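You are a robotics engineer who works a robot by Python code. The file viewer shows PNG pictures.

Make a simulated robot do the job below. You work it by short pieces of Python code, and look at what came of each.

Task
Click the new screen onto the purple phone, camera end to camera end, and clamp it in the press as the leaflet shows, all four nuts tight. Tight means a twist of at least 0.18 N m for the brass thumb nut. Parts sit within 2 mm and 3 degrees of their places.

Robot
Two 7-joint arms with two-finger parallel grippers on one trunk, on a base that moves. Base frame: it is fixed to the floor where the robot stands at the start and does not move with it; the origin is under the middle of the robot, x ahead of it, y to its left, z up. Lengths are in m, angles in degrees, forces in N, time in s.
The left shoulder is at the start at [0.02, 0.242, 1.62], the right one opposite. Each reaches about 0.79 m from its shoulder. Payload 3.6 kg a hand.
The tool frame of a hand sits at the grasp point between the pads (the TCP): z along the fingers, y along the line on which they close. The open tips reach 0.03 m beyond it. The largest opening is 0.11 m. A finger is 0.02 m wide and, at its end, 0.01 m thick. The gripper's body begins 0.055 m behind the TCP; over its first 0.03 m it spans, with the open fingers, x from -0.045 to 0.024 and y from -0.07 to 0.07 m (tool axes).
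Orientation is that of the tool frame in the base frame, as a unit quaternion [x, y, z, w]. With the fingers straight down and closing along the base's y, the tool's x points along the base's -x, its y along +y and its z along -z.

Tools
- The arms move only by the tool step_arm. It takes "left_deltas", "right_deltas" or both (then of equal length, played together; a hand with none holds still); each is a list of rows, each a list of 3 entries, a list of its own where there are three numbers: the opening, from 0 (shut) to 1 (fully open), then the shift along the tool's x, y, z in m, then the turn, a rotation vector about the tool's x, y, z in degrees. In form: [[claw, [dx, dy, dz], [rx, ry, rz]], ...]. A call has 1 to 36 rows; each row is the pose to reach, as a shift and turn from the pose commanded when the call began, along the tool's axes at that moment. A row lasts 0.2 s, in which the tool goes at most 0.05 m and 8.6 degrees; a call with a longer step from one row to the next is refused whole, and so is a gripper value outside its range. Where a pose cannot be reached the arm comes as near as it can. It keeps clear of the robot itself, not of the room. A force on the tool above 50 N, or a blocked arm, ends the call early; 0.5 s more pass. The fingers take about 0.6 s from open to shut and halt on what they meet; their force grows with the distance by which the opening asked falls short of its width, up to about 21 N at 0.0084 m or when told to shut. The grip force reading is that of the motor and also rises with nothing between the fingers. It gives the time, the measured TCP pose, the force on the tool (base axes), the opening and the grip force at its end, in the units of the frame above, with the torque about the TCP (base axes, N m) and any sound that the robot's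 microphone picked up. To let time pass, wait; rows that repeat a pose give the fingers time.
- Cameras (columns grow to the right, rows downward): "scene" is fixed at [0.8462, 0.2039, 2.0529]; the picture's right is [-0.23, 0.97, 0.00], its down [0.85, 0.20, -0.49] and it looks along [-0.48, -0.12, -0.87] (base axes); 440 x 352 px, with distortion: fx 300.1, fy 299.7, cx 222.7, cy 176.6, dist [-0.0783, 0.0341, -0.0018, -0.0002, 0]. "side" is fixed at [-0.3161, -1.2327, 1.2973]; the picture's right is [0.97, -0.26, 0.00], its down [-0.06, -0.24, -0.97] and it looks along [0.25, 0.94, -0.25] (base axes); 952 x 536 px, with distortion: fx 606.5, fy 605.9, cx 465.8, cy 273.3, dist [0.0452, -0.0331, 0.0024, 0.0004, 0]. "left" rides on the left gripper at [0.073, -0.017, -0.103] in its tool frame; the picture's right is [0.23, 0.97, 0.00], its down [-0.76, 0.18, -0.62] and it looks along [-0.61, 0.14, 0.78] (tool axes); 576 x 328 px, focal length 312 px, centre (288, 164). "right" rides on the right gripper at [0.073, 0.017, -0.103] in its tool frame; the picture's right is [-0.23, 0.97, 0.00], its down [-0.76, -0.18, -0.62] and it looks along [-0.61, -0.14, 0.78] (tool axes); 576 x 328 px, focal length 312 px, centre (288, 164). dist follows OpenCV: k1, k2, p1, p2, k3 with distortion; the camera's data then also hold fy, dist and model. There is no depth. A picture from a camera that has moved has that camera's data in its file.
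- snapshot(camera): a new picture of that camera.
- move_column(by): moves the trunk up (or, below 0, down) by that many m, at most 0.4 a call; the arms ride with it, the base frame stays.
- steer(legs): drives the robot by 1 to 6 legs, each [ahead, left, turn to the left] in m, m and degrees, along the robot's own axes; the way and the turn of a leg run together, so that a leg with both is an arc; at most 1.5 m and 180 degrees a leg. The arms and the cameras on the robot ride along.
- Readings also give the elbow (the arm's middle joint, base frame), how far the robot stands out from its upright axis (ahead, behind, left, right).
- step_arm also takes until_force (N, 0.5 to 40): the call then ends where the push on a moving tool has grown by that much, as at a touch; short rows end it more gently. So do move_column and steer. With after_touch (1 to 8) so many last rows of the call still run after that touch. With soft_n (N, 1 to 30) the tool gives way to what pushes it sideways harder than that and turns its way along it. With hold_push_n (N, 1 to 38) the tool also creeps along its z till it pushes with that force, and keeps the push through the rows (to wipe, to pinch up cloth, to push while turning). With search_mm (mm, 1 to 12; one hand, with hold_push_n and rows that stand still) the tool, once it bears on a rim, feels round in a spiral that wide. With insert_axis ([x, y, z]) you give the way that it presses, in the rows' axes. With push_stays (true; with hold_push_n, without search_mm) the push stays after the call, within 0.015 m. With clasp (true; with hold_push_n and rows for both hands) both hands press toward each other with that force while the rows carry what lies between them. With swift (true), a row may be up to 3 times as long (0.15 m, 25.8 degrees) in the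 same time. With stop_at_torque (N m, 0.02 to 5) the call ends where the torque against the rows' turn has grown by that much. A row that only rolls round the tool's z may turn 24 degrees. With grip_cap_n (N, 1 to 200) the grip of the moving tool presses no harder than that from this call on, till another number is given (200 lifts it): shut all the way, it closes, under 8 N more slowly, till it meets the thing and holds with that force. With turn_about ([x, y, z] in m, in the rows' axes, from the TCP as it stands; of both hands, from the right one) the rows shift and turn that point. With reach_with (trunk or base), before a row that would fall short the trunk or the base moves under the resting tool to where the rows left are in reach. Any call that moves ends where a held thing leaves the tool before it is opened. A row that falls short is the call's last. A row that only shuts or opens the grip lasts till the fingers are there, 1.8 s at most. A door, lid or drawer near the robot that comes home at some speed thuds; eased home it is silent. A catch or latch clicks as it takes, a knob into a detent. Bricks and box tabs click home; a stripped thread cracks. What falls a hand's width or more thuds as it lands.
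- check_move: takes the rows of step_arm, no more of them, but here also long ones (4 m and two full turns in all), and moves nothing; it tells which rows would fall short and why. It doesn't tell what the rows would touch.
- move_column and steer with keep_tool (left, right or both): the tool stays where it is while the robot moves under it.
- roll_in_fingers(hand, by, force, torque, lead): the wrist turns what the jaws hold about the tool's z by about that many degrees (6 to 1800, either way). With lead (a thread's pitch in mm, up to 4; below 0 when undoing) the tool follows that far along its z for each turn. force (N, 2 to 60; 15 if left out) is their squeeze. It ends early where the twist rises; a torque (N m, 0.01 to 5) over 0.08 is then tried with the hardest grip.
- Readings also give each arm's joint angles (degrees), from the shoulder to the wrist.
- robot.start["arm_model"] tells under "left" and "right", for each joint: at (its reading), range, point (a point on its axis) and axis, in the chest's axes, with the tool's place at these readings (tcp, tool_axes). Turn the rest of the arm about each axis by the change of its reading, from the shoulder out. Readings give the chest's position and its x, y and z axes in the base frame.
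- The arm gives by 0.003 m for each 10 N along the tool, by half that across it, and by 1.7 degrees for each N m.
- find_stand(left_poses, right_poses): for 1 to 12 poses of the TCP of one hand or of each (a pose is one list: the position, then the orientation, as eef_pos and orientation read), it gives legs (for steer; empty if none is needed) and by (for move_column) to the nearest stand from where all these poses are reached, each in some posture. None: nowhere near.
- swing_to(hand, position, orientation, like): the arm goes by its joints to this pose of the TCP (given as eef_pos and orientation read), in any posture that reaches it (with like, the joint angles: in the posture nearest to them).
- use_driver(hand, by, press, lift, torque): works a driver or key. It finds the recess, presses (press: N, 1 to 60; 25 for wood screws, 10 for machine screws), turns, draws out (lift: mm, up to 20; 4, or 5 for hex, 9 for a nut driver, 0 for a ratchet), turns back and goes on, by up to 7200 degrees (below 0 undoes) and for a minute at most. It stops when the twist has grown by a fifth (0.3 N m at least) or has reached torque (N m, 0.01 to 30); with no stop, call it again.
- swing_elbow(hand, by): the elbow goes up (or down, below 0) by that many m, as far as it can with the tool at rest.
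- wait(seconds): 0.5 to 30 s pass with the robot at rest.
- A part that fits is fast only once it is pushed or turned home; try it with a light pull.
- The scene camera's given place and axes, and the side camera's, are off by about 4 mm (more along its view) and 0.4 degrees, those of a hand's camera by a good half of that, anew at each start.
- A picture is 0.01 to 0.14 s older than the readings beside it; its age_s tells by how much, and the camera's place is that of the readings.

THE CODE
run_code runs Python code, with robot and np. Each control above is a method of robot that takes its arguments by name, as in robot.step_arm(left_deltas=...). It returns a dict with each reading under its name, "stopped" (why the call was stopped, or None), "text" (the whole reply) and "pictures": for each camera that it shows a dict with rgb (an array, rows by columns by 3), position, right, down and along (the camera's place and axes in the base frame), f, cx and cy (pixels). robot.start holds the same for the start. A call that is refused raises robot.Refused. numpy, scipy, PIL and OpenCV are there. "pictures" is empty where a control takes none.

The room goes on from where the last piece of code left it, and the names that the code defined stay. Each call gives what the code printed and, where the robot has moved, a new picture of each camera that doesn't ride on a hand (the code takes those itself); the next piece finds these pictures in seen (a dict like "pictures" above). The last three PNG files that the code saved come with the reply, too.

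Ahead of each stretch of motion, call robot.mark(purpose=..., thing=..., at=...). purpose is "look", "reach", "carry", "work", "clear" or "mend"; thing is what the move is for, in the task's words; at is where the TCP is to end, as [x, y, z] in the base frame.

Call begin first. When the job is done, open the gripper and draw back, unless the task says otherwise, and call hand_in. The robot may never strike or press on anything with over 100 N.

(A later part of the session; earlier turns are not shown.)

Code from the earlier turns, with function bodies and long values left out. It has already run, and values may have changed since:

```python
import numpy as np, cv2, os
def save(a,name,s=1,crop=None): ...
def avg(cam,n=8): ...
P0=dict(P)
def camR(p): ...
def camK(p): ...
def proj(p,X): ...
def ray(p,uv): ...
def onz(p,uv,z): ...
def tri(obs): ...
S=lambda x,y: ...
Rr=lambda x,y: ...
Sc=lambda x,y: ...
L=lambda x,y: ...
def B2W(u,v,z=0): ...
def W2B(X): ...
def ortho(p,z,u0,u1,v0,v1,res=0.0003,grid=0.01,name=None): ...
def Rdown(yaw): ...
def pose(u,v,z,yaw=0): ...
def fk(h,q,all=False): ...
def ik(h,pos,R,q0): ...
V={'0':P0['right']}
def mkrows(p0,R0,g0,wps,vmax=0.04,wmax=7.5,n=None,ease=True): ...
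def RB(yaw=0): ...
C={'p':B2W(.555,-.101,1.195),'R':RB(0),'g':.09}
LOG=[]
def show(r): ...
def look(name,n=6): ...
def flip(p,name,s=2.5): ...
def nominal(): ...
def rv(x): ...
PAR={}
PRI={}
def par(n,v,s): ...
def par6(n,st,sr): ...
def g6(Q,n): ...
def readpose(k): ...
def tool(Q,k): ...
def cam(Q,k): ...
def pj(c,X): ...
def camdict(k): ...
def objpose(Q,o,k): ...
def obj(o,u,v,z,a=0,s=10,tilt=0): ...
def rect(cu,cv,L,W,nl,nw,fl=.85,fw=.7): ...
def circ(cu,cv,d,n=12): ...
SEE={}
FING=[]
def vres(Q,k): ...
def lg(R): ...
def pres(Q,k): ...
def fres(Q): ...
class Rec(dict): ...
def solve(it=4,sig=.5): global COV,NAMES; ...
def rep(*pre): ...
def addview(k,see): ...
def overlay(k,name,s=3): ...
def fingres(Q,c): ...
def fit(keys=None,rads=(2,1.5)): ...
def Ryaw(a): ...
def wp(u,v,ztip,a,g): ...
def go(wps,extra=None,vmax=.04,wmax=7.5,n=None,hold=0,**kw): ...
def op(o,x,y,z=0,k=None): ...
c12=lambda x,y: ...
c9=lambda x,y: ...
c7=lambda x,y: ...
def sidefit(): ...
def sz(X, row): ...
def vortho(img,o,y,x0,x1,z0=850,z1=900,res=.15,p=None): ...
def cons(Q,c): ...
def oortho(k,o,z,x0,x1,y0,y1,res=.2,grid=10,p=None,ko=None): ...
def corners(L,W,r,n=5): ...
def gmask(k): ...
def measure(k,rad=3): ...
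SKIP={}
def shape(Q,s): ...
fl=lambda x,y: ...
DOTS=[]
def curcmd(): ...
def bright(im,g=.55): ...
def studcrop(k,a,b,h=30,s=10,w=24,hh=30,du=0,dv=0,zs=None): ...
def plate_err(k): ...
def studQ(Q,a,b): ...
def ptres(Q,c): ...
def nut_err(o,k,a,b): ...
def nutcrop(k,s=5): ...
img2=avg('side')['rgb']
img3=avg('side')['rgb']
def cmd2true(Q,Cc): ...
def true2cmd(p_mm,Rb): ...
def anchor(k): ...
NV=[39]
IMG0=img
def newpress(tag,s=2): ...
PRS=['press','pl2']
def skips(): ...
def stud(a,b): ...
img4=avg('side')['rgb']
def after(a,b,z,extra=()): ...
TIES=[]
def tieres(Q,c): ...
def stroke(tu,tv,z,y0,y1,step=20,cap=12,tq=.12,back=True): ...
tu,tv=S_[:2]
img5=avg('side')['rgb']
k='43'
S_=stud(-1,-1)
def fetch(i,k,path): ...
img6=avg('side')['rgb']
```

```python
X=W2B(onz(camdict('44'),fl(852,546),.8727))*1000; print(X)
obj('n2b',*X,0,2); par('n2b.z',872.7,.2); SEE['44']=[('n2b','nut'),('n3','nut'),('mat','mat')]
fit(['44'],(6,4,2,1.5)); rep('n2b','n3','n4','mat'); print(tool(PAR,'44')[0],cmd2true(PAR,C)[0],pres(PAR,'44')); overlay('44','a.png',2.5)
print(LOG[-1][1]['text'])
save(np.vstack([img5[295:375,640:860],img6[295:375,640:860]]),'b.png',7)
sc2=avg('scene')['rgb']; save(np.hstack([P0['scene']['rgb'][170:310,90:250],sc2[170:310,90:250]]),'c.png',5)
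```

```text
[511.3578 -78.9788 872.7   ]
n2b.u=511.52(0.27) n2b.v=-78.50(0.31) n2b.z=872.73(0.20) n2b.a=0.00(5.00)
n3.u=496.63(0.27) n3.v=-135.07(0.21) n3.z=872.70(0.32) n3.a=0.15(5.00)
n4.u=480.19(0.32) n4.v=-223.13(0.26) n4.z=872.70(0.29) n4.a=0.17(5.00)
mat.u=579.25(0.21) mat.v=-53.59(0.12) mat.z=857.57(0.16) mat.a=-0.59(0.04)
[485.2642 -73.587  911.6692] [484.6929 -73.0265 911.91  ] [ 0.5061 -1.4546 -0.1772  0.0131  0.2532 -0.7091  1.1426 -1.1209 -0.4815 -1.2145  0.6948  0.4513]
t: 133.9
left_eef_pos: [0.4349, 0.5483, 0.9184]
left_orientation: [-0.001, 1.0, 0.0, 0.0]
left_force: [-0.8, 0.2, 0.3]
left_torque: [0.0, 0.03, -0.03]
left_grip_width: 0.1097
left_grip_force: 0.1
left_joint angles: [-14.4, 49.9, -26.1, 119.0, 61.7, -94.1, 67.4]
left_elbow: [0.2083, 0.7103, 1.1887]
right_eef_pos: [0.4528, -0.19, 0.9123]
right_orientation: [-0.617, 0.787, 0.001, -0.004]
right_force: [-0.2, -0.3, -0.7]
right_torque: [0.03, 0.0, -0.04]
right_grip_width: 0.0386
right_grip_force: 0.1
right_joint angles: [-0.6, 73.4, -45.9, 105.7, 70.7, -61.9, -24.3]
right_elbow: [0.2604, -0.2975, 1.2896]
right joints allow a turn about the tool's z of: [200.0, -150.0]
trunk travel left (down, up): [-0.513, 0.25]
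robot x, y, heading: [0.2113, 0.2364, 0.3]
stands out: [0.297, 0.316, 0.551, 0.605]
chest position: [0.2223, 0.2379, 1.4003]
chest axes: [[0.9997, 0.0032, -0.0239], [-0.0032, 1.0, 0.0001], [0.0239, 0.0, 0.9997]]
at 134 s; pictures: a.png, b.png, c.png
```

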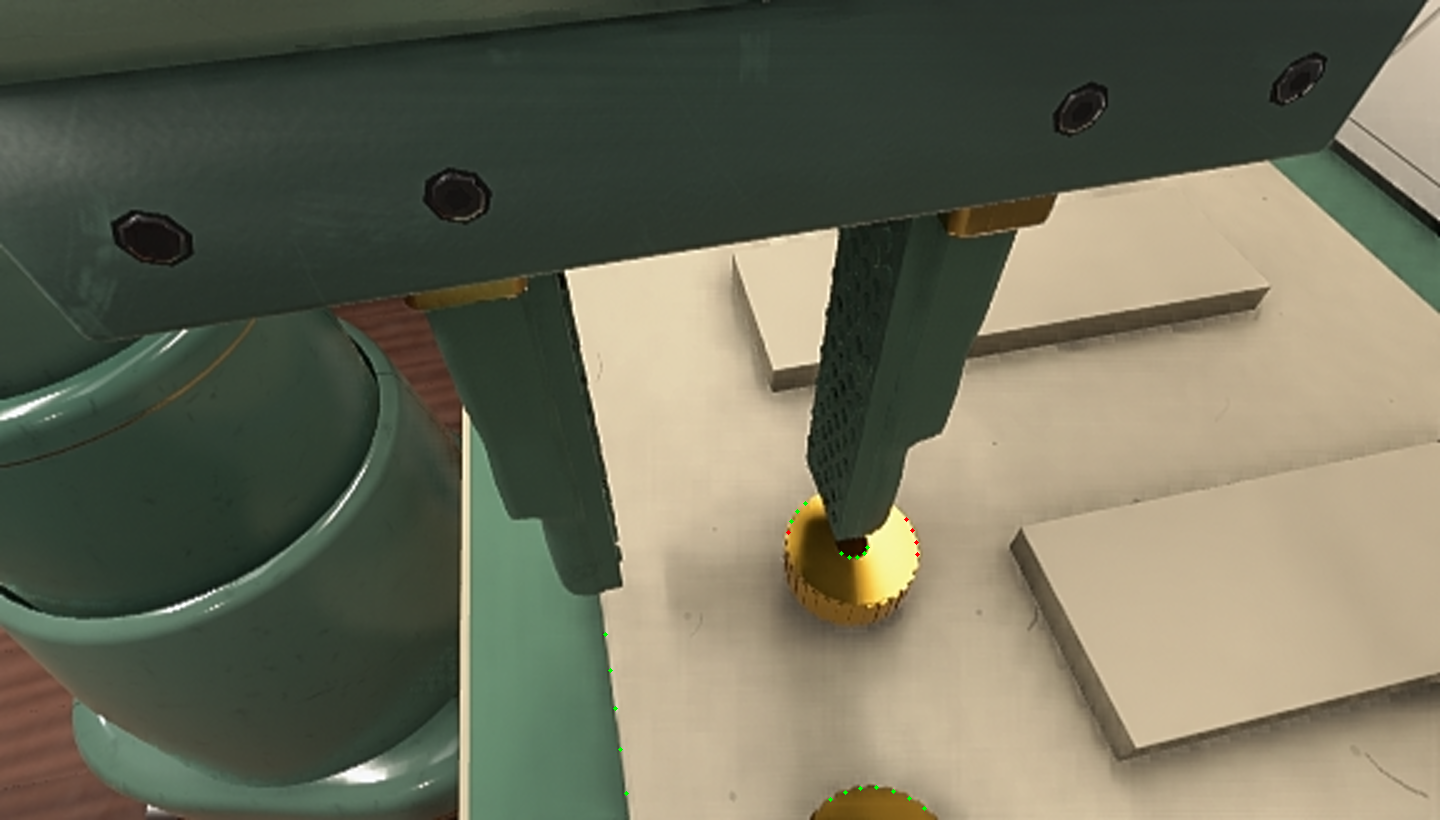

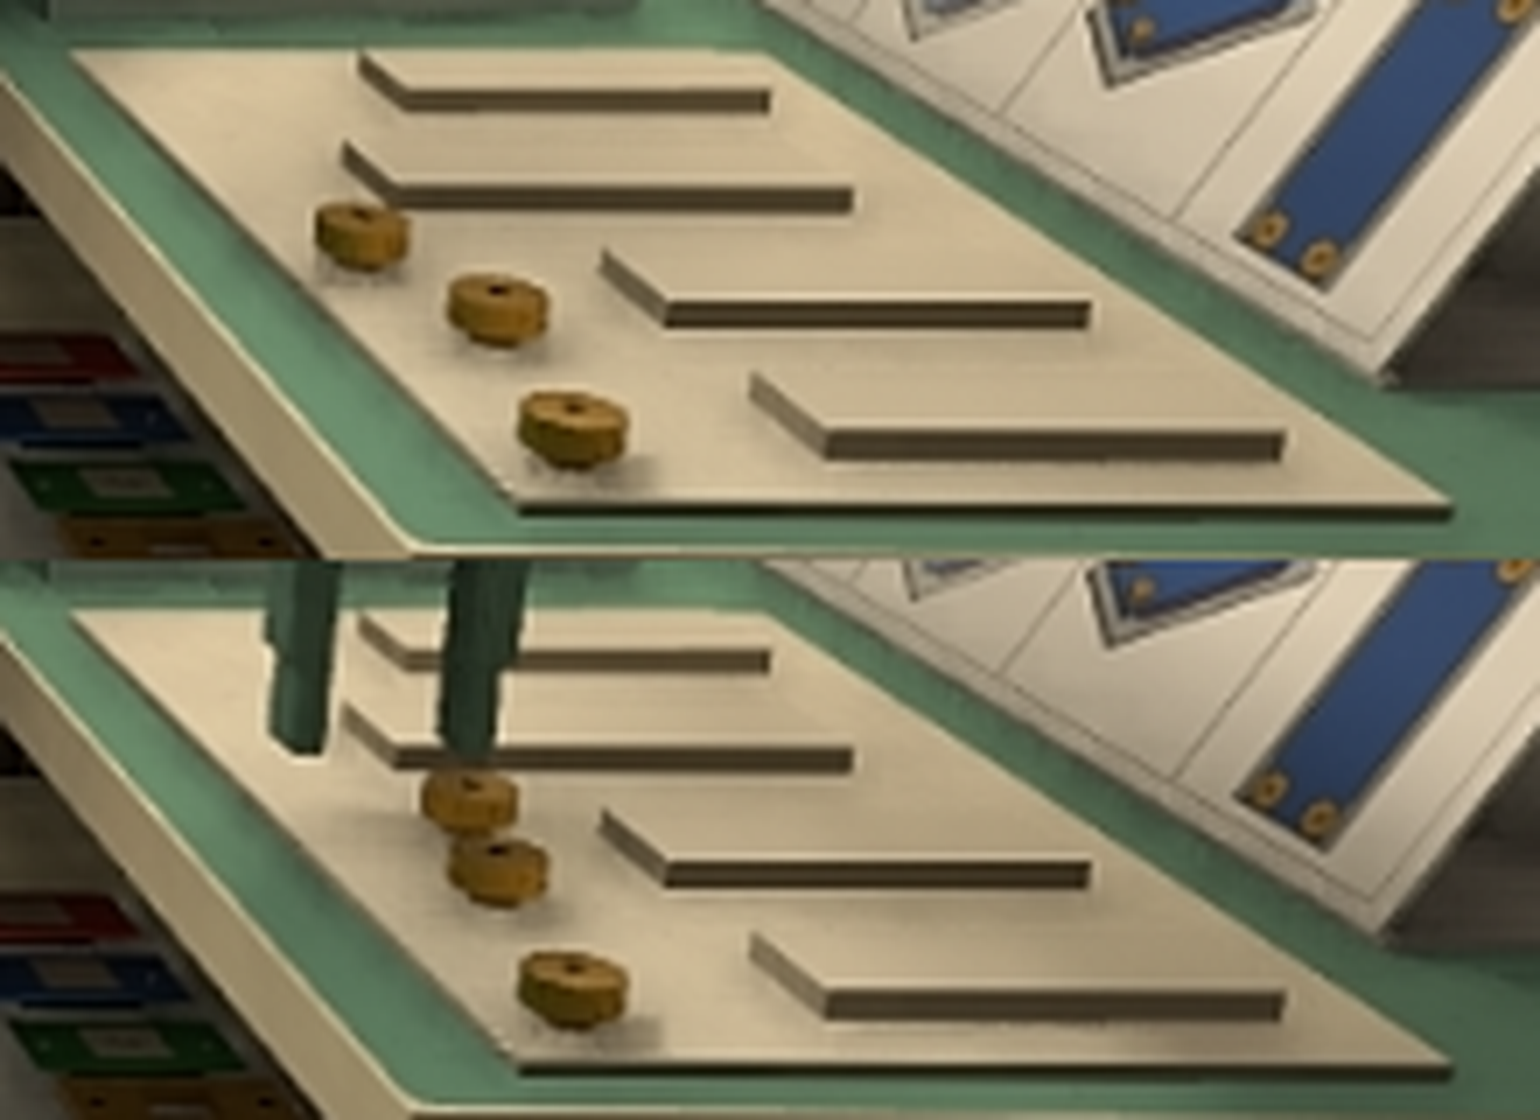

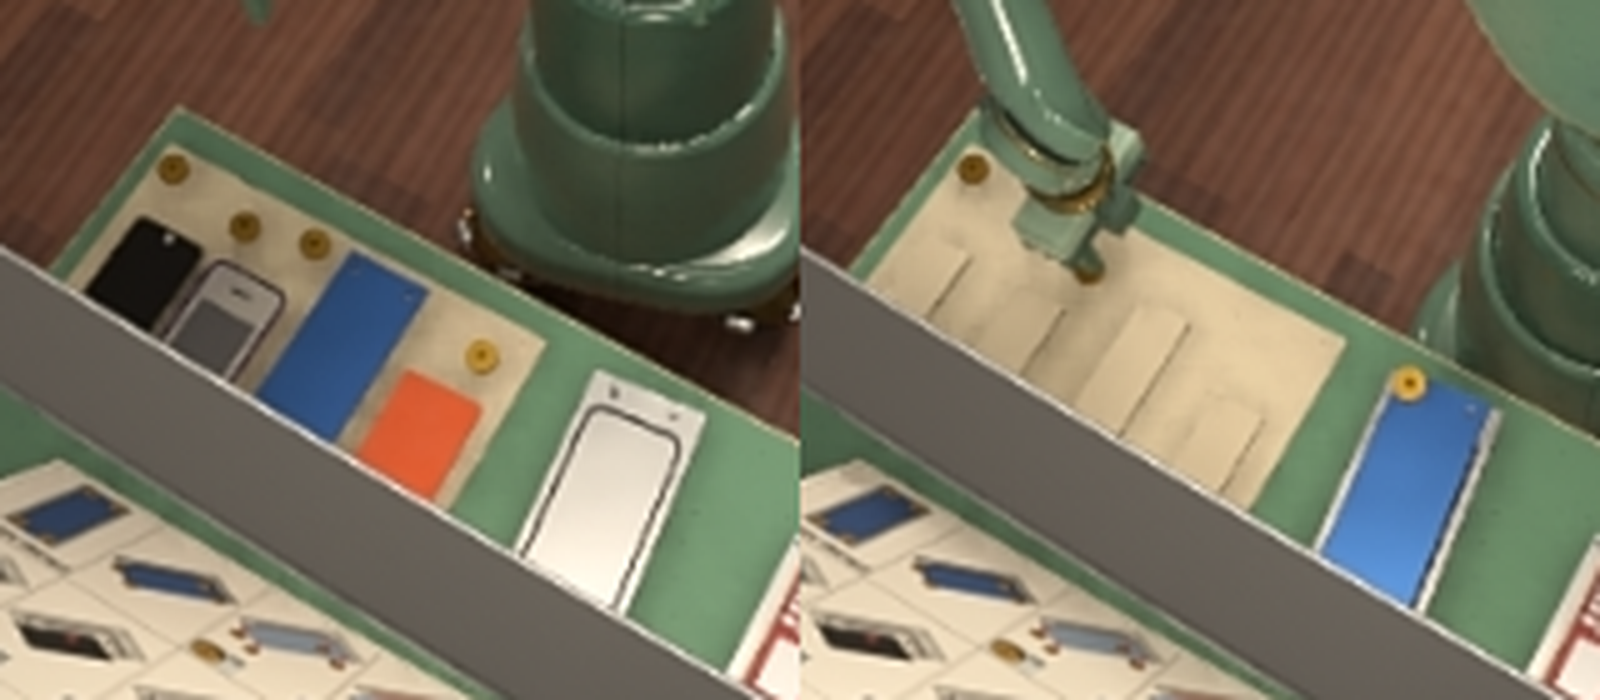

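```python
nu,nv=PAR['n2b.u'],PAR['n2b.v']
robot.mark(purpose='reach',thing='brass thumb nut',at=wp(nu,nv,866,90,0)[0].tolist())
r=go([wp(nu,nv,884,90,38)],n=3)
k='45'; look(k); addview(k,SEE['44']); fit([k],(6,4,2,1.5)); rep('n2b'); print(tool(PAR,k)[0],cmd2true(PAR,C)[0]); NV[0]=45
def nk():
    NV[0]+=1; return str(NV[0])
def grab(o,h):
    nu,nv=PAR[o+'.u']-.3,PAR[o+'.v']+.2
    r=go([wp(nu,nv,876,90,38)],n=1,extra=[wp(nu,nv,869,90,38),wp(nu,nv,866,90,38),wp(nu,nv,866,90,0)])
    k=nk(); look(k); obj(h,0,0,-19.3,0,2); addview(k,[(h,'nut'),('mat','mat')]); par(h+'.z',872.7-tool(PAR,k)[0][2],.5)
    fit([k],(4,2,1.5)); par(h+'.z',872.7-tool(PAR,k)[0][2],.3); solve(2); rep(h); print(tool(PAR,k)[0],cmd2true(PAR,C)[0]); overlay(k,'a.png',2.5); return r
if np.hypot(*(tool(PAR,k)[0][:2]-[PAR['n2b.u'],PAR['n2b.v']]))<2.5:
    r=grab('n2b','Hn2')
    S_=stud(1,1); print(S_)
    path=[wp(nu,nv,895,90,0),wp(nu+15,nv+35,932,98,0),wp(S_[0]-12,S_[1]-25,934,190,0),wp(S_[0],S_[1],922,200,0)]
    print(robot.check_move(right_deltas=mkrows(C['p'],C['R'],C['g'],path+[wp(S_[0],S_[1],894,200,0),wp(S_[0],S_[1],894,100,0),wp(S_[0],S_[1],894,0,0)],n=36))['text'])
```

```text
t 134.9 stop None | uvz [ 0.5118 -0.0792  0.9091] cmd [ 0.5093 -0.0778  0.9102] rot [ 0.51 -0.01  0.15] F [-0.2, 0.1, 0.8] T [-0.02, -0.04, -0.01] w 0.0386 0.1 q [2.8, 71.3, -45.0, 100.6, 75.2, -63.3, -29.4]
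["right joints allow a turn about the tool's z of: [210.0, -140.0]"]
n2b.u=511.13(0.20) n2b.v=-78.69(0.27) n2b.z=872.75(0.19) n2b.a=0.01(5.00)
[511.6267 -78.8395 909.9328] [511.4787 -78.5964 909.6945]
t 136.3 stop None | uvz [ 0.5096 -0.0779  0.8928] cmd [ 0.5087 -0.0777  0.8925] rot [ 0.05 -0.05  0.12] F [0.3, 0.3, -0.7] T [-0.04, 0.0, -0.03] w 0.0247 21.2 q [2.8, 68.5, -45.7, 97.7, 72.8, -62.6, -29.9]
["right joints allow a turn about the tool's z of: [250.0, -140.0]"]
Hn2.u=-0.62(0.22) Hn2.v=-0.22(0.12) Hn2.z=-19.79(0.29) Hn2.a=-0.00(5.00)
[510.1418 -77.7648 892.5449] [510.5739 -78.2687 892.2243]
[664.9029 281.2727 894.5833]
every row is in reach
at 136 s; pictures: scene, side, a.png
```

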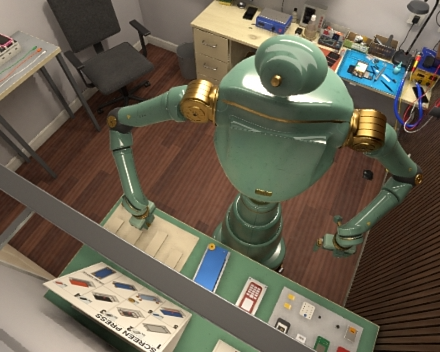

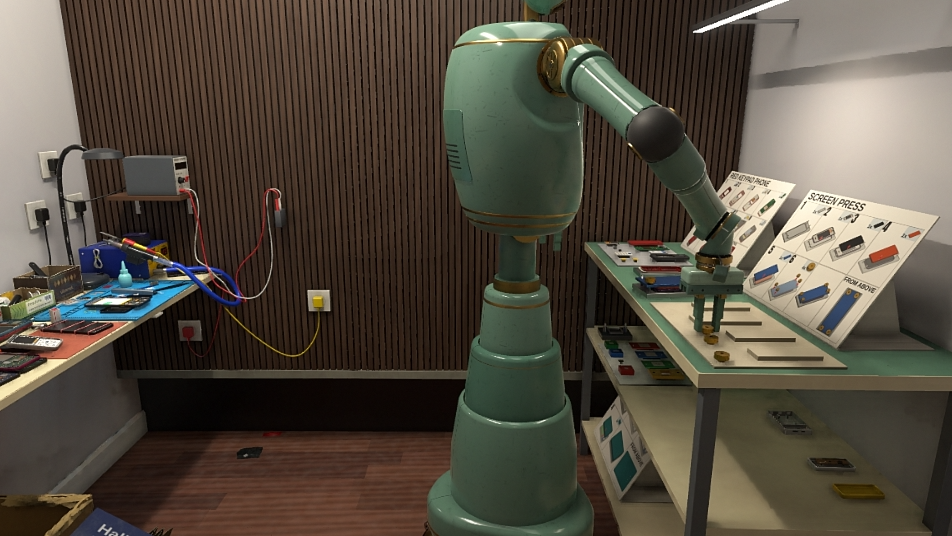

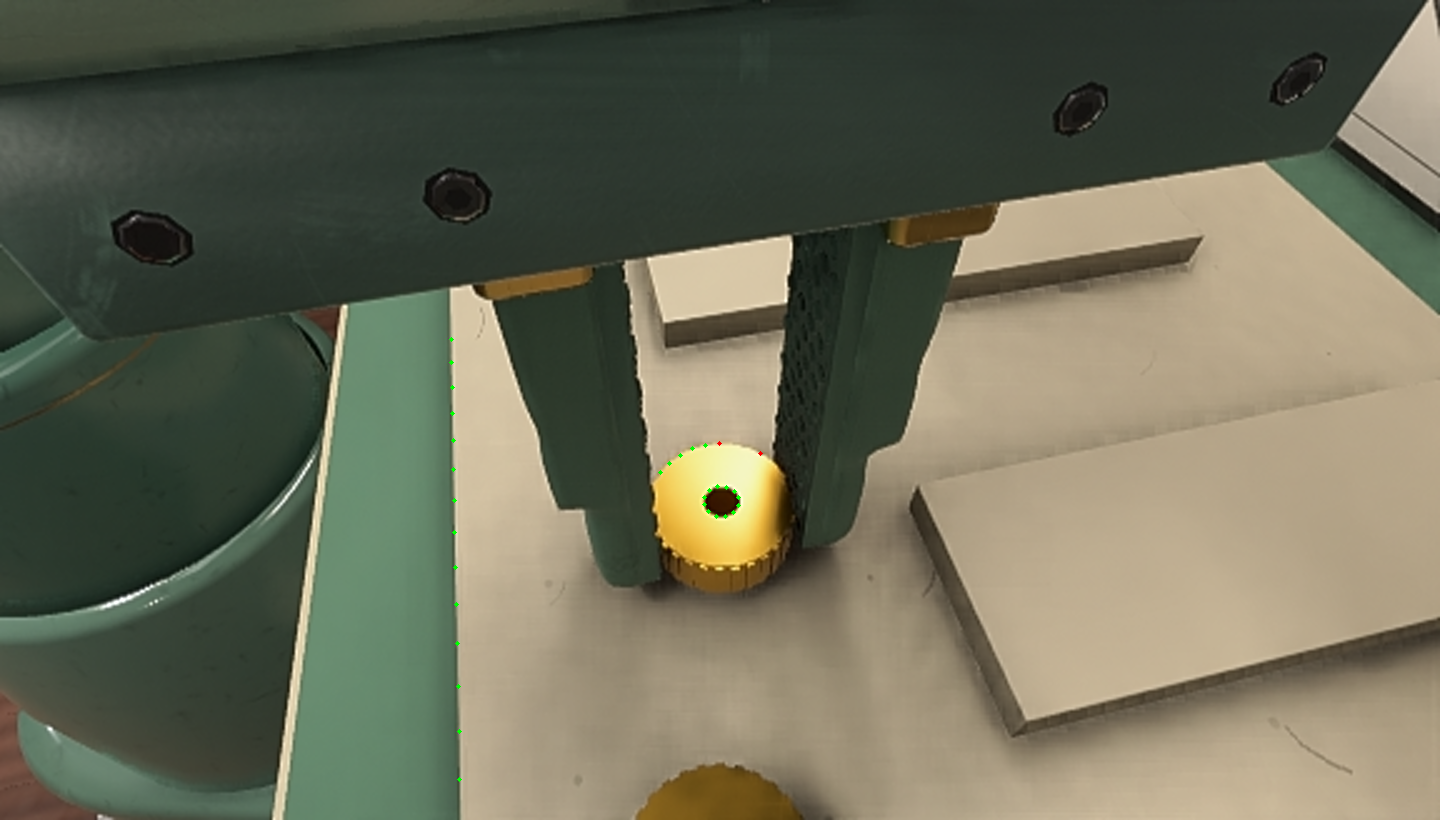

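```python
def carry(h,a,b,YA,others=()):
    S_=stud(a,b); u0,v0,_,y0=curcmd()
    tu,tv,_=S_-rv([0,0,YA])@np.array([PAR[h+'.u'],PAR[h+'.v'],0])
    robot.mark(purpose='carry',thing='brass thumb nut',at=wp(tu,tv,898,YA,0)[0].tolist())
    d=np.array([tu-u0,tv-v0]); d/=np.linalg.norm(d)
    r=go([wp(u0,v0,895,y0,0),wp(u0+35*d[0],v0+35*d[1],935,y0+.08*(YA-y0),0),wp(tu-20*d[0],tv-20*d[1],940,YA-4,0),wp(tu,tv,930,YA,0)],extra=[wp(tu,tv,z_,YA,0) for z_ in (920,912,908)],vmax=.03,wmax=7)
    k=nk(); look(k); newpress(k,.5); TIES.append((None,*PRS,a,b)); addview(k,[(h,'nut'),(PRS[1],'plate'),(PRS[0],'press'),('mat','mat')]+DOTS[:1]); SKIP[k]=skips()
    fit([k],(6,4,2,1.5)); rep(h,*PRS); nut_err(h,k,a,b); overlay(k,'a.png',2.5); return k
def nut_err(o,k,a,b):
    t,R=objpose(PAR,o,k); e=t+R@[0,0,-15.2]-stud(a,b); print('nut top z',t[2].round(2),'nut bottom - stud top',e.round(2),'tool',tool(PAR,k)[0],'cmd',cmd2true(PAR,C)[0]); return e
k=carry('Hn2',1,1,180)
save(np.vstack([vortho(i,o,-26,-125,115,860,922) for i,o in ((IMG0,'press'),(avg('side')['rgb'],PRS[0]))]),'b.png')
```

```text
t 140.4 stop None | uvz [0.6654 0.2807 0.9338] cmd [0.664  0.2809 0.9343] rot [0.08 0.29 0.21] F [-0.1, -0.6, -1.0] T [-0.03, -0.03, 0.02] w 0.0247 21.1 q [47.5, 12.2, -60.0, 56.7, 74.1, -95.7, -99.8]
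["right joints allow a turn about the tool's z of: [290.0, -70.0]"]
Hn2.u=-0.68(0.20) Hn2.v=-0.19(0.09) Hn2.z=-19.78(0.29) Hn2.a=0.00(5.00)
pr47.u=572.50(0.27) pr47.v=246.19(0.17) pr47.z=865.43(0.05) pr47.a=5.25(0.09)
pl47.u=572.31(0.33) pl47.v=246.45(0.18) pl47.z=886.02(0.10) pl47.a=5.29(0.10)
nut top z 914.07 nut bottom - stud top [ 0.63 -0.67  4.24] tool [664.6636 279.8655 933.8456] cmd [664.5636 280.6529 933.8489]
at 140 s; pictures: scene, side, a.png, b.png
```

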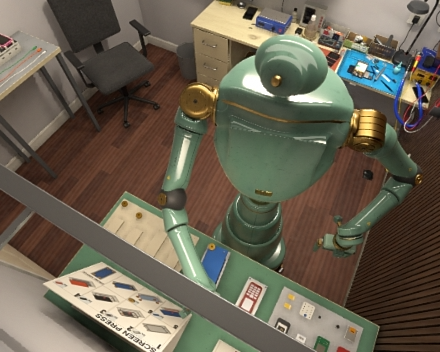

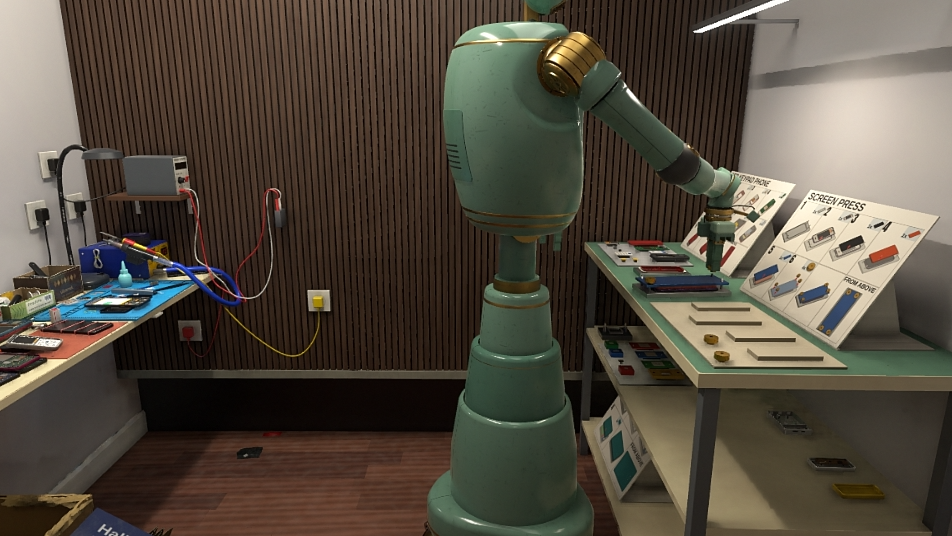

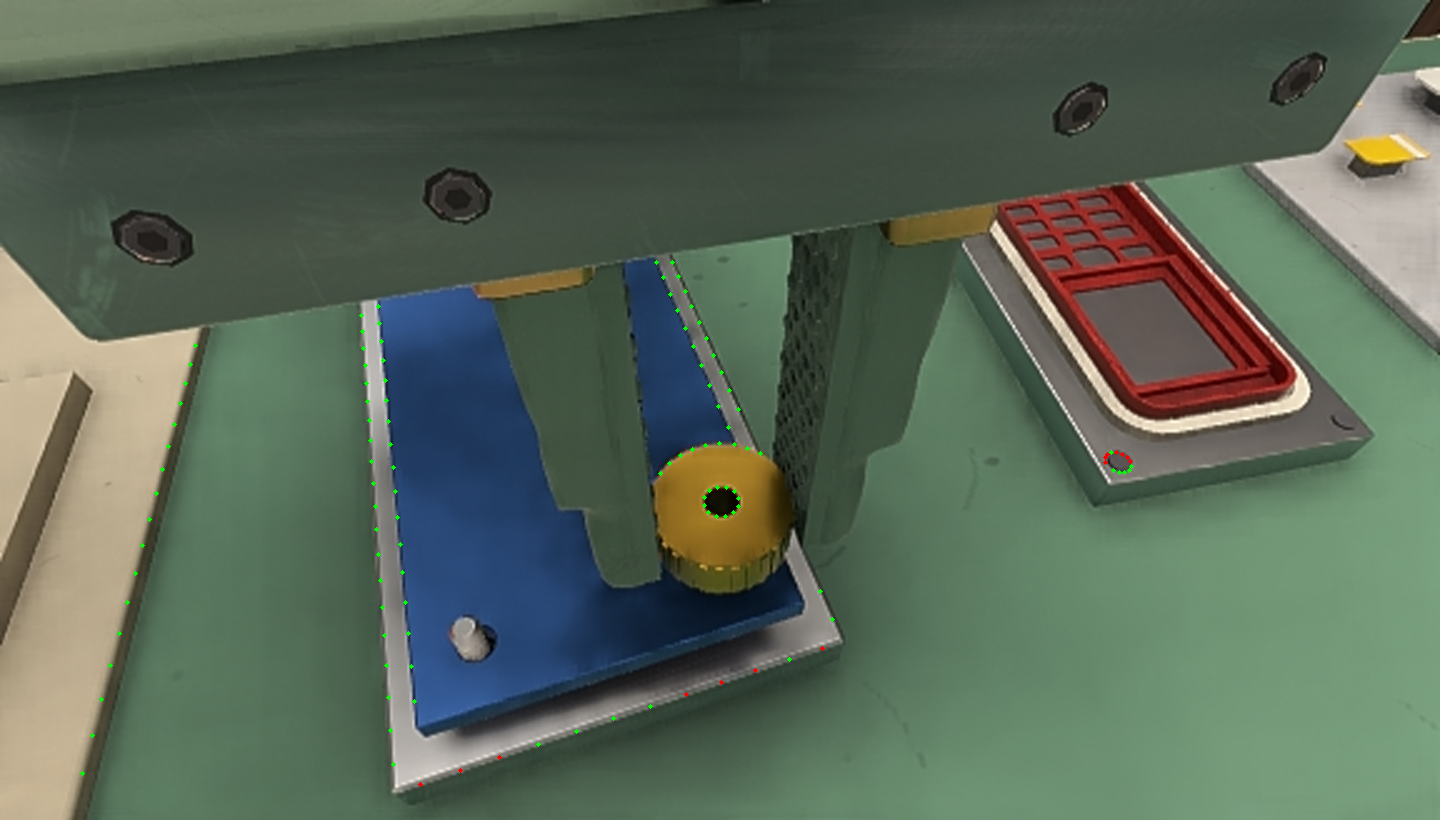

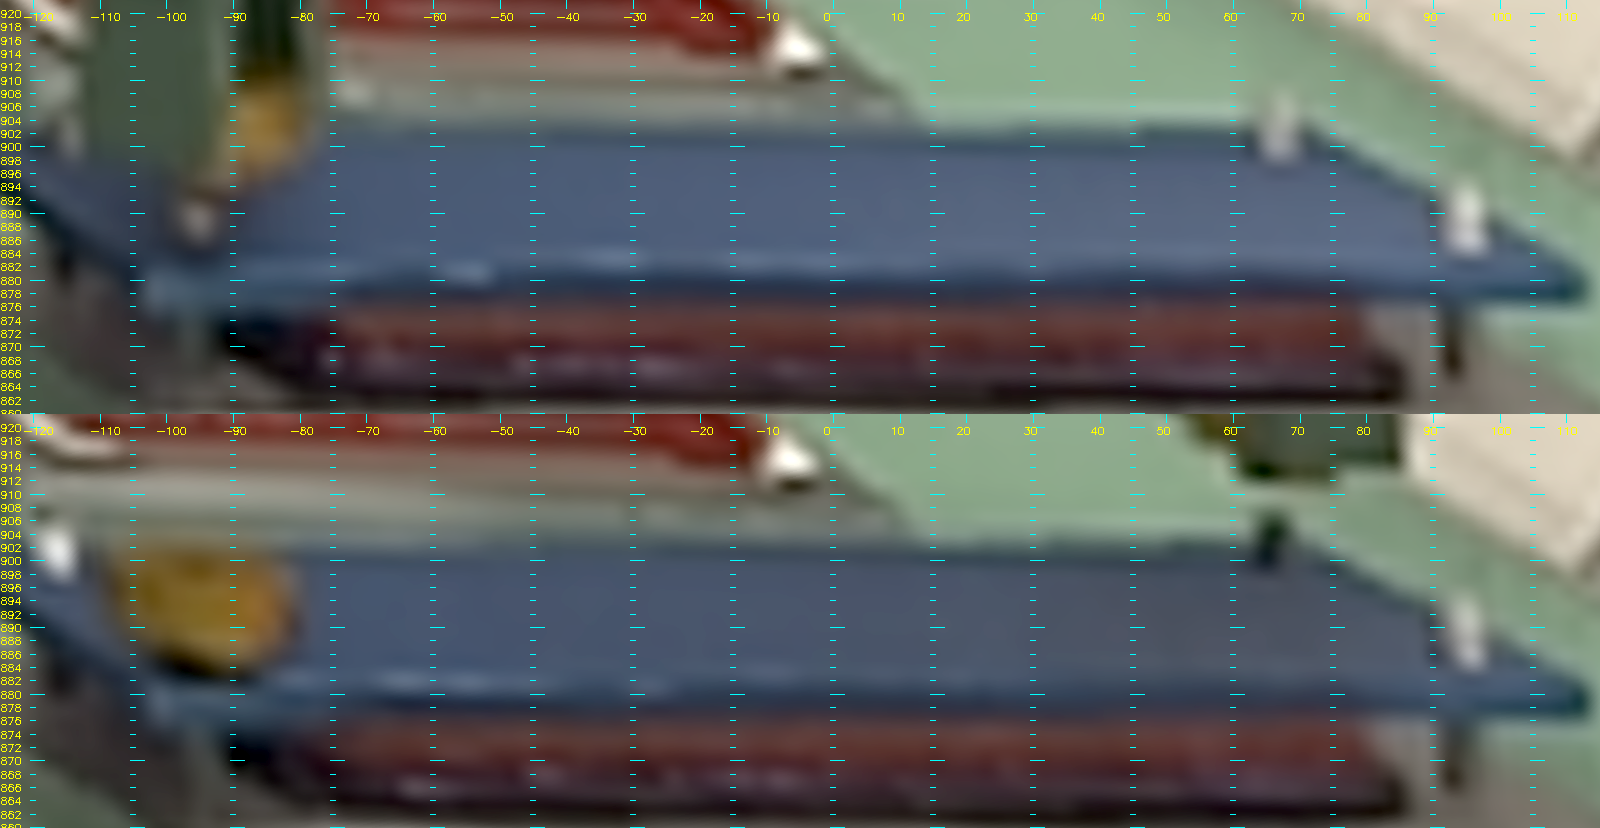

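```python
PT2=[]
def pt2res(Q,c):
    out=[np.zeros(0)]
    for k,pr,a,b,uv in PT2:
        t,R=objpose(Q,pr,None); out.append((pj(cam(Q,k),t+R@np.array([a*Q['hole_u'],b*Q['hole_v'],Q['stud_h']]))-uv)/.35)
    return np.concatenate(out)
FING.append(pt2res); PT2.append((k,PRS[0],1,-1,np.array(fl(467,626))))
print(pt2res(PAR,None)*.35); solve(2); nut_err('Hn2',k,1,1)
def seat(h,a,b):
    ya=curcmd()[3]; tu,tv,_=stud(a,b)-rv([0,0,ya])@np.array([PAR[h+'.u'],PAR[h+'.v'],0])
    zt=904.3-PAR[h+'.z']-26
    r=go([wp(tu,tv,zt+7.5,ya,0)],n=1,extra=[wp(tu,tv,zt+d,ya,0) for d in (5.5,3.5,1.5,0,-1.2)],hold=2)
    k=nk(); look(k); V[k]['C']=None; addview(k,[(h,'nut'),(PRS[1],'plate'),(PRS[0],'press'),('mat','mat')]); SKIP[k]=skips()
    fit([k],(5,3,2,1.5)); e=nut_err(h,k,a,b); overlay(k,'a.png',2.5); return r,e
r,e=seat('Hn2',1,1)
```

```text
[ 1.2681 -0.7153]
nut top z 914.08 nut bottom - stud top [ 0.8  -0.83  4.25] tool [664.7289 279.7668 933.8554] cmd [664.6017 280.6177 933.862 ]
t 142.1 stop None | uvz [0.664  0.2804 0.9253] cmd [0.6633 0.2809 0.9233] rot [-0.03  0.34  0.21] F [-3.2, -1.7, 5.4] T [-0.02, 0.07, 0.01] w 0.0246 21.5 q [47.4, 11.0, -60.3, 54.0, 73.0, -93.6, -101.5]
['right_mean force: [-1.96, -1.19, 5.62]', "right joints allow a turn about the tool's z of: [290.0, -70.0]"]
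nut top z 904.99 nut bottom - stud top [-0.08  0.14 -4.84] tool [663.8826 280.7645 924.7491] cmd [663.8676 280.5989 922.8791]
at 142 s; pictures: scene, side, a.png
```

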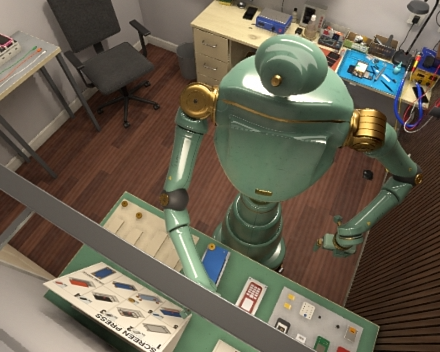

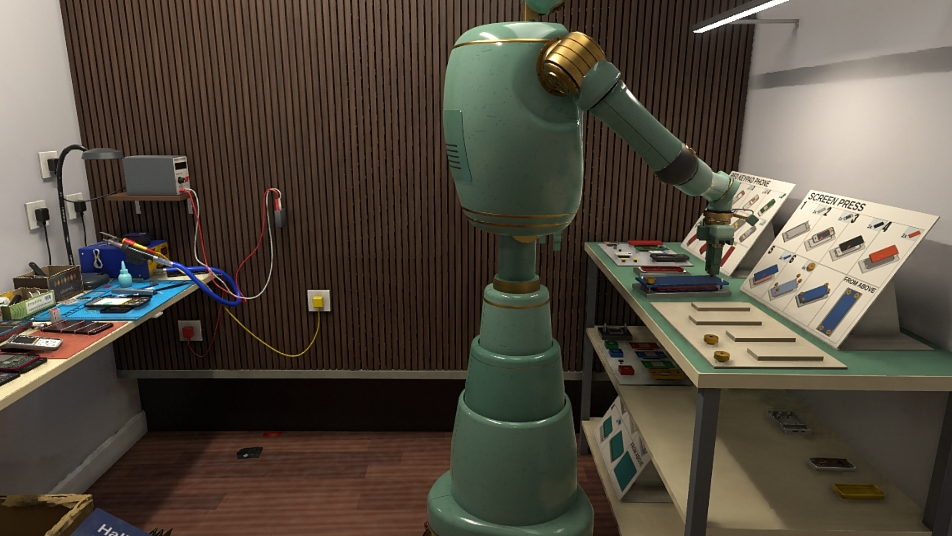

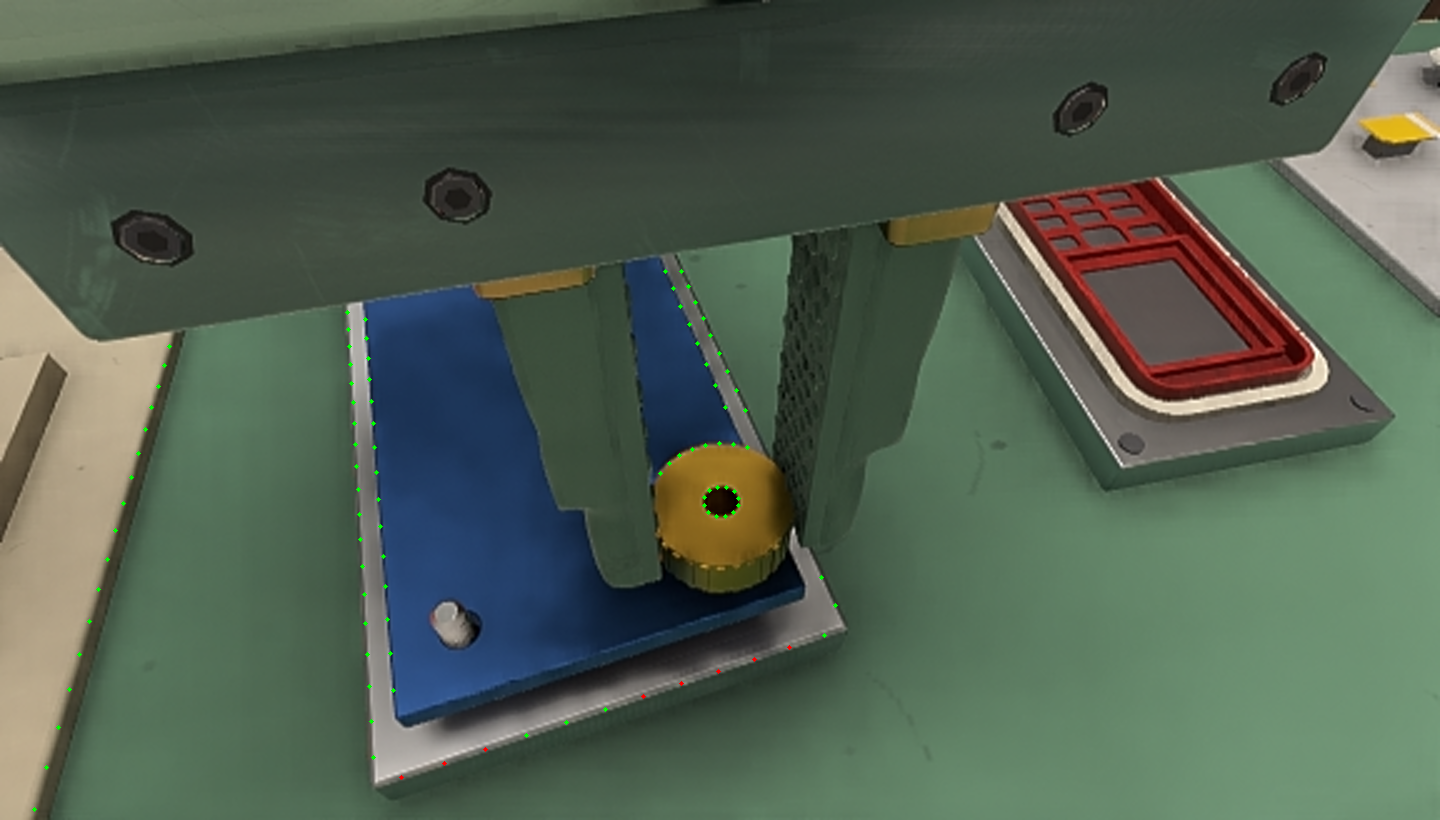

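```python
def ylist(y0,y1,step=23): return np.linspace(y0,y1,int(np.ceil(abs(y0-y1)/step))+1)[1:]
def seq(ws,**kw): return go(ws[:1],n=1,extra=ws[1:],**kw)
def first_stroke(h,a,b,y1):
    tu,tv,z,y0=curcmd(); y0=(y0+90)%360-90; off=np.array([PAR[h+'.u'],PAR[h+'.v'],0]); c=np.array([tu,tv,0])+rv([0,0,y0])@off
    robot.mark(purpose='work',thing='brass thumb nut',at=wp(c[0],c[1],894,y0,0)[0].tolist())
    try: return seq([wp(*(c-rv([0,0,y])@off)[:2],z,y,0) for y in ylist(y0,y1,20)])
    except robot.Refused as ex:
        print('refused',ex); return seq([wp(tu,tv,z,y,0) for y in ylist(y0,y1,20)])
def rewind(c,z,yc,y0):
    u,v,zc,_=curcmd()
    return [wp(u,v,zc,yc,34),wp(c[0],c[1],z,yc+8,34)]+[wp(c[0],c[1],z,y,34) for y in ylist(yc+8,y0)]+[wp(c[0],c[1],z,y0,34),wp(c[0],c[1],z,y0,0)]
def cycle(c,z,yc,y0,y1):
    return seq(rewind(c,z,yc,y0)+[wp(c[0],c[1],z,y,0) for y in ylist(y0,y1)],grip_cap_n=12)
def quiet(r): return r['stopped'] is None and 'heard' not in r['text'] and abs(r['right_torque'][2])<.1
r=first_stroke('Hn2',1,1,-60); tot=240; c=stud(1,1)
for i in range(4):
    if not quiet(r): break
    r=cycle(c,897.6-tot/360*.8,-60,195,-60); tot+=255
print(tot)
def check(a,b,z,keep=True,s=1.):
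    k=nk(); look(k); V[k]['C']=None; S_=stud(a,b); o='m'+k; newpress(k,s); obj(o,S_[0],S_[1],z,0,2)
    addview(k,[(o,'nut'),(PRS[1],'plate'),(PRS[0],'press'),('mat','mat')]); SKIP[k]=skips(); TIES.append((o,PRS[0],PRS[1],a,b))
    fit([k],(6,4,2,1.5)); rep(o,*PRS); p,R=tool(PAR,k); print(k,p,'cmd',cmd2true(PAR,C)[0],'stud',stud(a,b),'tilt',np.degrees(R[:2,2]).round(2),'yaw',np.degrees(np.arctan2(-R[1,0],-R[0,0])).round(1)); overlay(k,'a.png',2.5)
    save(np.vstack([vortho(i,o,-26,-125,115,860,916) for i,o in ((IMG0,'press'),(avg('side')['rgb'],PRS[0]))]),'b.png'); return k
k=check(1,1,902)
```

```text
t 145.1 stop None | uvz [0.666  0.2803 0.9241] cmd [0.6644 0.2806 0.9233] rot [-0.13  0.23 -0.15] F [-1.7, -0.3, 3.3] T [-0.02, 0.01, -0.07] w 0.024 20.6 q [36.6, -0.9, -25.4, 53.3, 46.4, -104.4, 128.3]
["right joints allow a turn about the tool's z of: [60.0, -310.0]"]
t 151.8 stop None | uvz [0.6655 0.281  0.9221] cmd [0.664  0.2811 0.9235] rot [-0.04  0.16  0.1 ] F [1.3, 1.2, -0.3] T [0.06, -0.01, -0.01] w 0.0246 12.1 q [36.3, -0.7, -25.6, 53.6, 46.4, -104.2, 128.1]
["right joints allow a turn about the tool's z of: [60.0, -310.0]"]
t 158.5 stop None | uvz [0.665  0.2821 0.9211] cmd [0.664  0.2811 0.9229] rot [-0.04  0.16  0.1 ] F [3.4, -1.4, -0.5] T [0.01, -0.04, 0.02] w 0.0252 12.9 q [37.0, 0.3, -28.2, 53.4, 48.6, -103.7, 129.1]
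["right joints allow a turn about the tool's z of: [60.0, -310.0]"]
t 165.2 stop None | uvz [0.6652 0.2816 0.9206] cmd [0.664  0.2811 0.9223] rot [-0.02  0.   -0.06] F [2.5, 0.4, 0.7] T [-0.02, 0.06, 0.01] w 0.0236 11.1 q [36.7, 0.2, -27.5, 53.7, 48.0, -103.7, 129.0]
["right joints allow a turn about the tool's z of: [60.0, -310.0]"]
t 172.0 stop None | uvz [0.6653 0.2808 0.9203] cmd [0.664  0.2811 0.9218] rot [ 0.17  0.44 -0.22] F [3.3, 2.0, 0.2] T [-0.04, -0.04, 0.01] w 0.0248 12.6 q [36.9, 0.0, -27.4, 53.0, 48.1, -103.5, 128.8]
["right joints allow a turn about the tool's z of: [60.0, -310.0]"]
1260
m49.u=665.14(0.36) m49.v=280.45(0.33) m49.z=901.40(0.30) m49.a=0.08(5.00)
pr49.u=573.01(0.36) pr49.v=245.98(0.26) pr49.z=865.55(0.05) pr49.a=5.26(0.10)
pl49.u=572.59(0.37) pl49.v=246.31(0.25) pl49.z=886.06(0.10) pl49.a=5.30(0.13)
49 [664.9925 281.068  920.1322] cmd [664.5353 280.778  921.3572] stud [665.1454 280.4537 894.7518] tilt [-0.3  -0.02] yaw -60.3
at 172 s; pictures: scene, side, a.png, b.png
```

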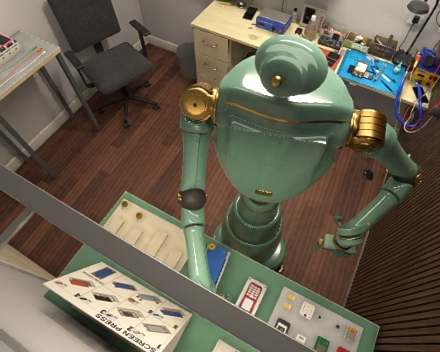

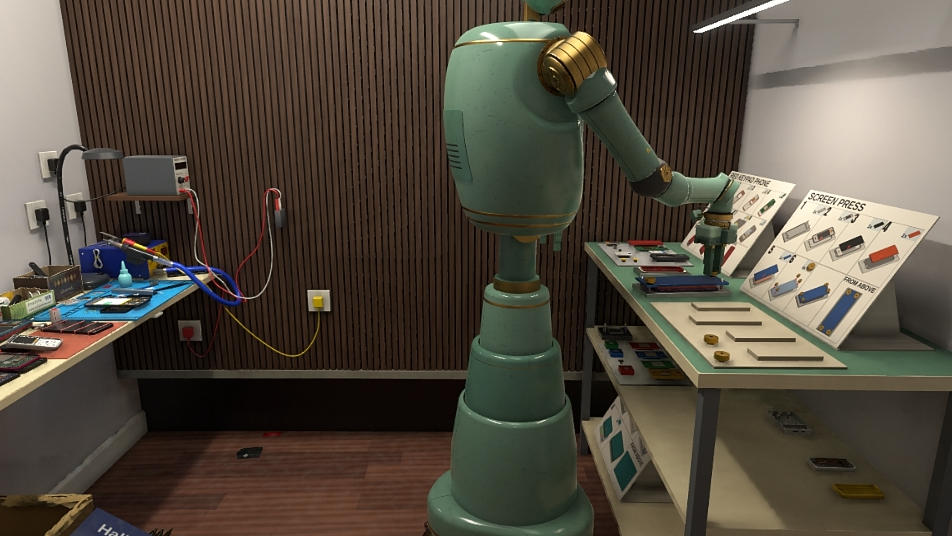

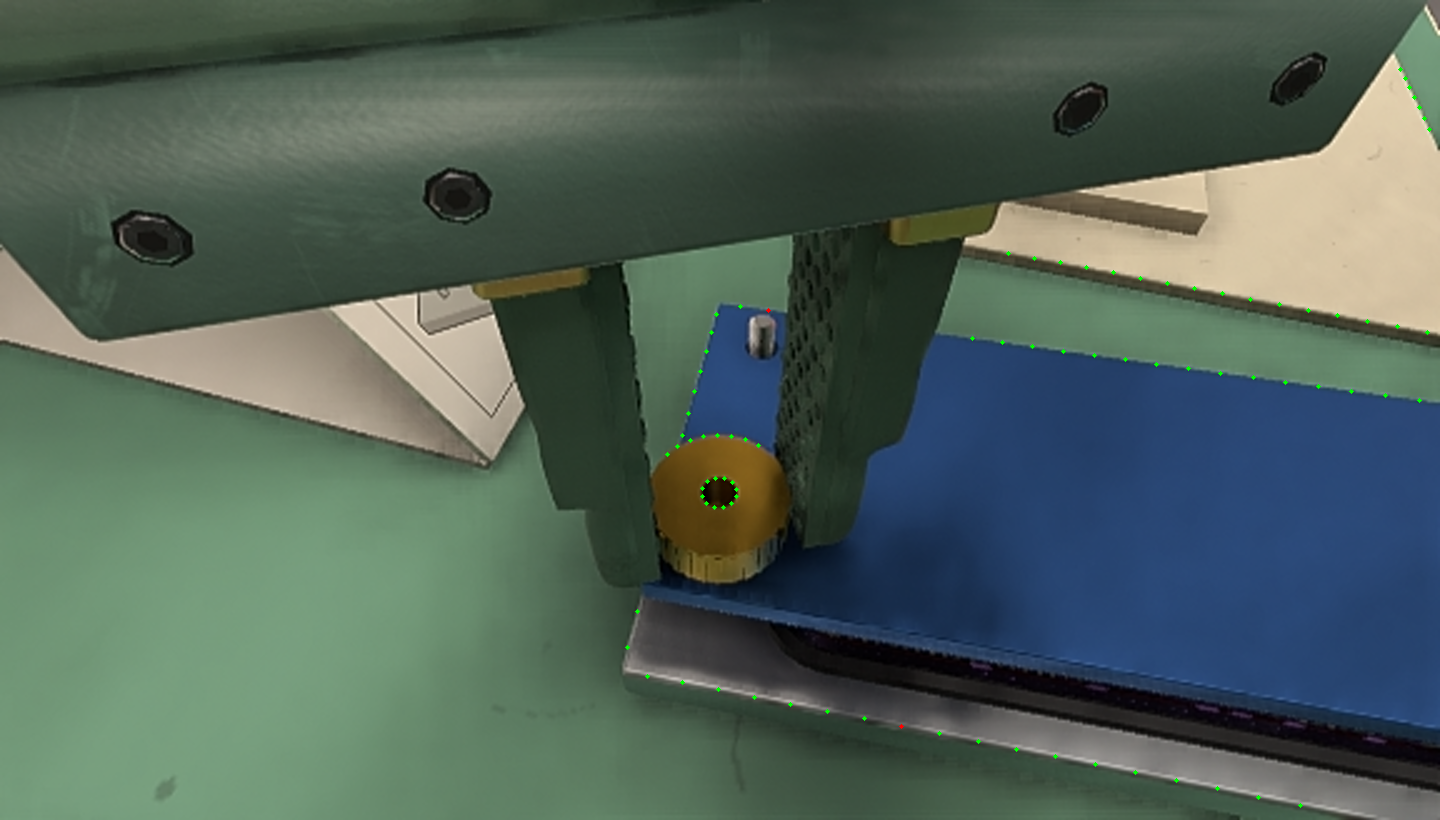

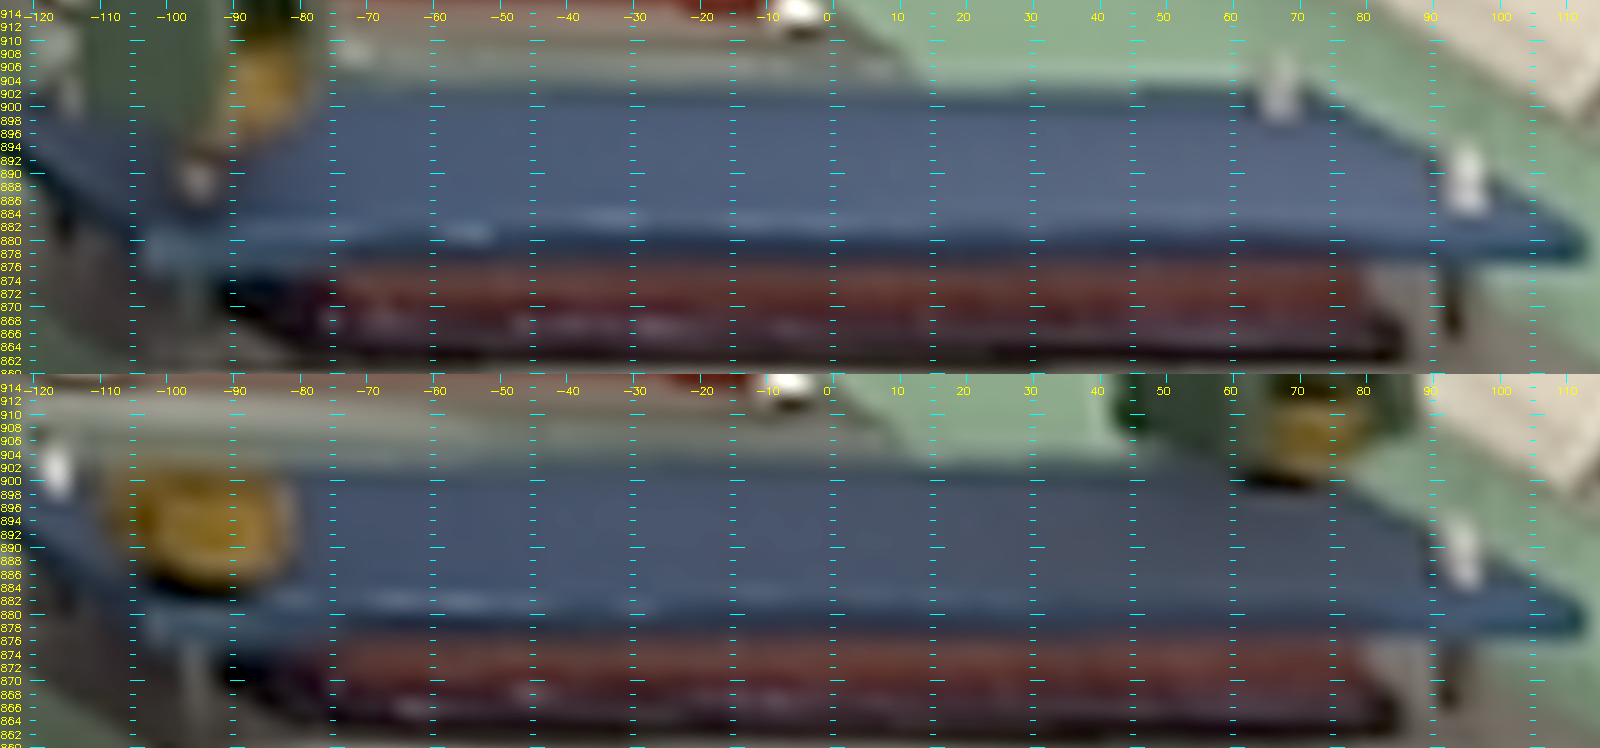

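```python
c=stud(1,1)
def snug(c,z,yc,y0,y1,tq=.1,cap=12,step=12):
    seq(rewind(c,z,yc,y0),grip_cap_n=cap)
    return seq([wp(c[0],c[1],z,y,0) for y in ylist(y0,y1,step)],stop_at_torque=tq)
r=snug(c,894.5,-60,195,-60)
k=check(1,1,901)
```

```text
t 176.4 stop None | uvz [0.6658 0.2805 0.9202] cmd [0.6646 0.2808 0.9209] rot [0.05 0.21 0.1 ] F [-1.6, -0.9, 1.1] T [0.11, -0.01, -0.06] w 0.0253 12.3 q [48.2, 11.0, -62.3, 52.5, 73.8, -91.5, -117.2]
['right_mean force: [-0.2, -0.22, 0.36]', "right joints allow a turn about the tool's z of: [310.0, -50.0]"]
t 182.0 stop None | uvz [0.6663 0.2798 0.9205] cmd [0.6646 0.2808 0.9209] rot [-0.11  0.07  0.26] F [0.2, -2.0, 1.6] T [-0.02, 0.02, 0.09] w 0.0237 11.4 q [37.4, 0.8, -29.3, 52.9, 49.4, -103.0, 129.1]
["right joints allow a turn about the tool's z of: [60.0, -310.0]"]
m50.u=665.54(0.37) m50.v=280.46(0.33) m50.z=900.94(0.30) m50.a=0.01(5.00)
pr50.u=573.37(0.36) pr50.v=246.09(0.26) pr50.z=865.56(0.05) pr50.a=5.20(0.11)
pl50.u=572.91(0.37) pl50.v=246.36(0.25) pl50.z=886.09(0.10) pl50.a=5.26(0.13)
50 [665.7475 280.2604 920.0029] cmd [665.1419 280.4483 920.4961] stud [665.5479 280.4674 894.7623] tilt [ 0.04 -0.19] yaw -59.9
at 182 s; pictures: scene, side, a.png, b.png
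```

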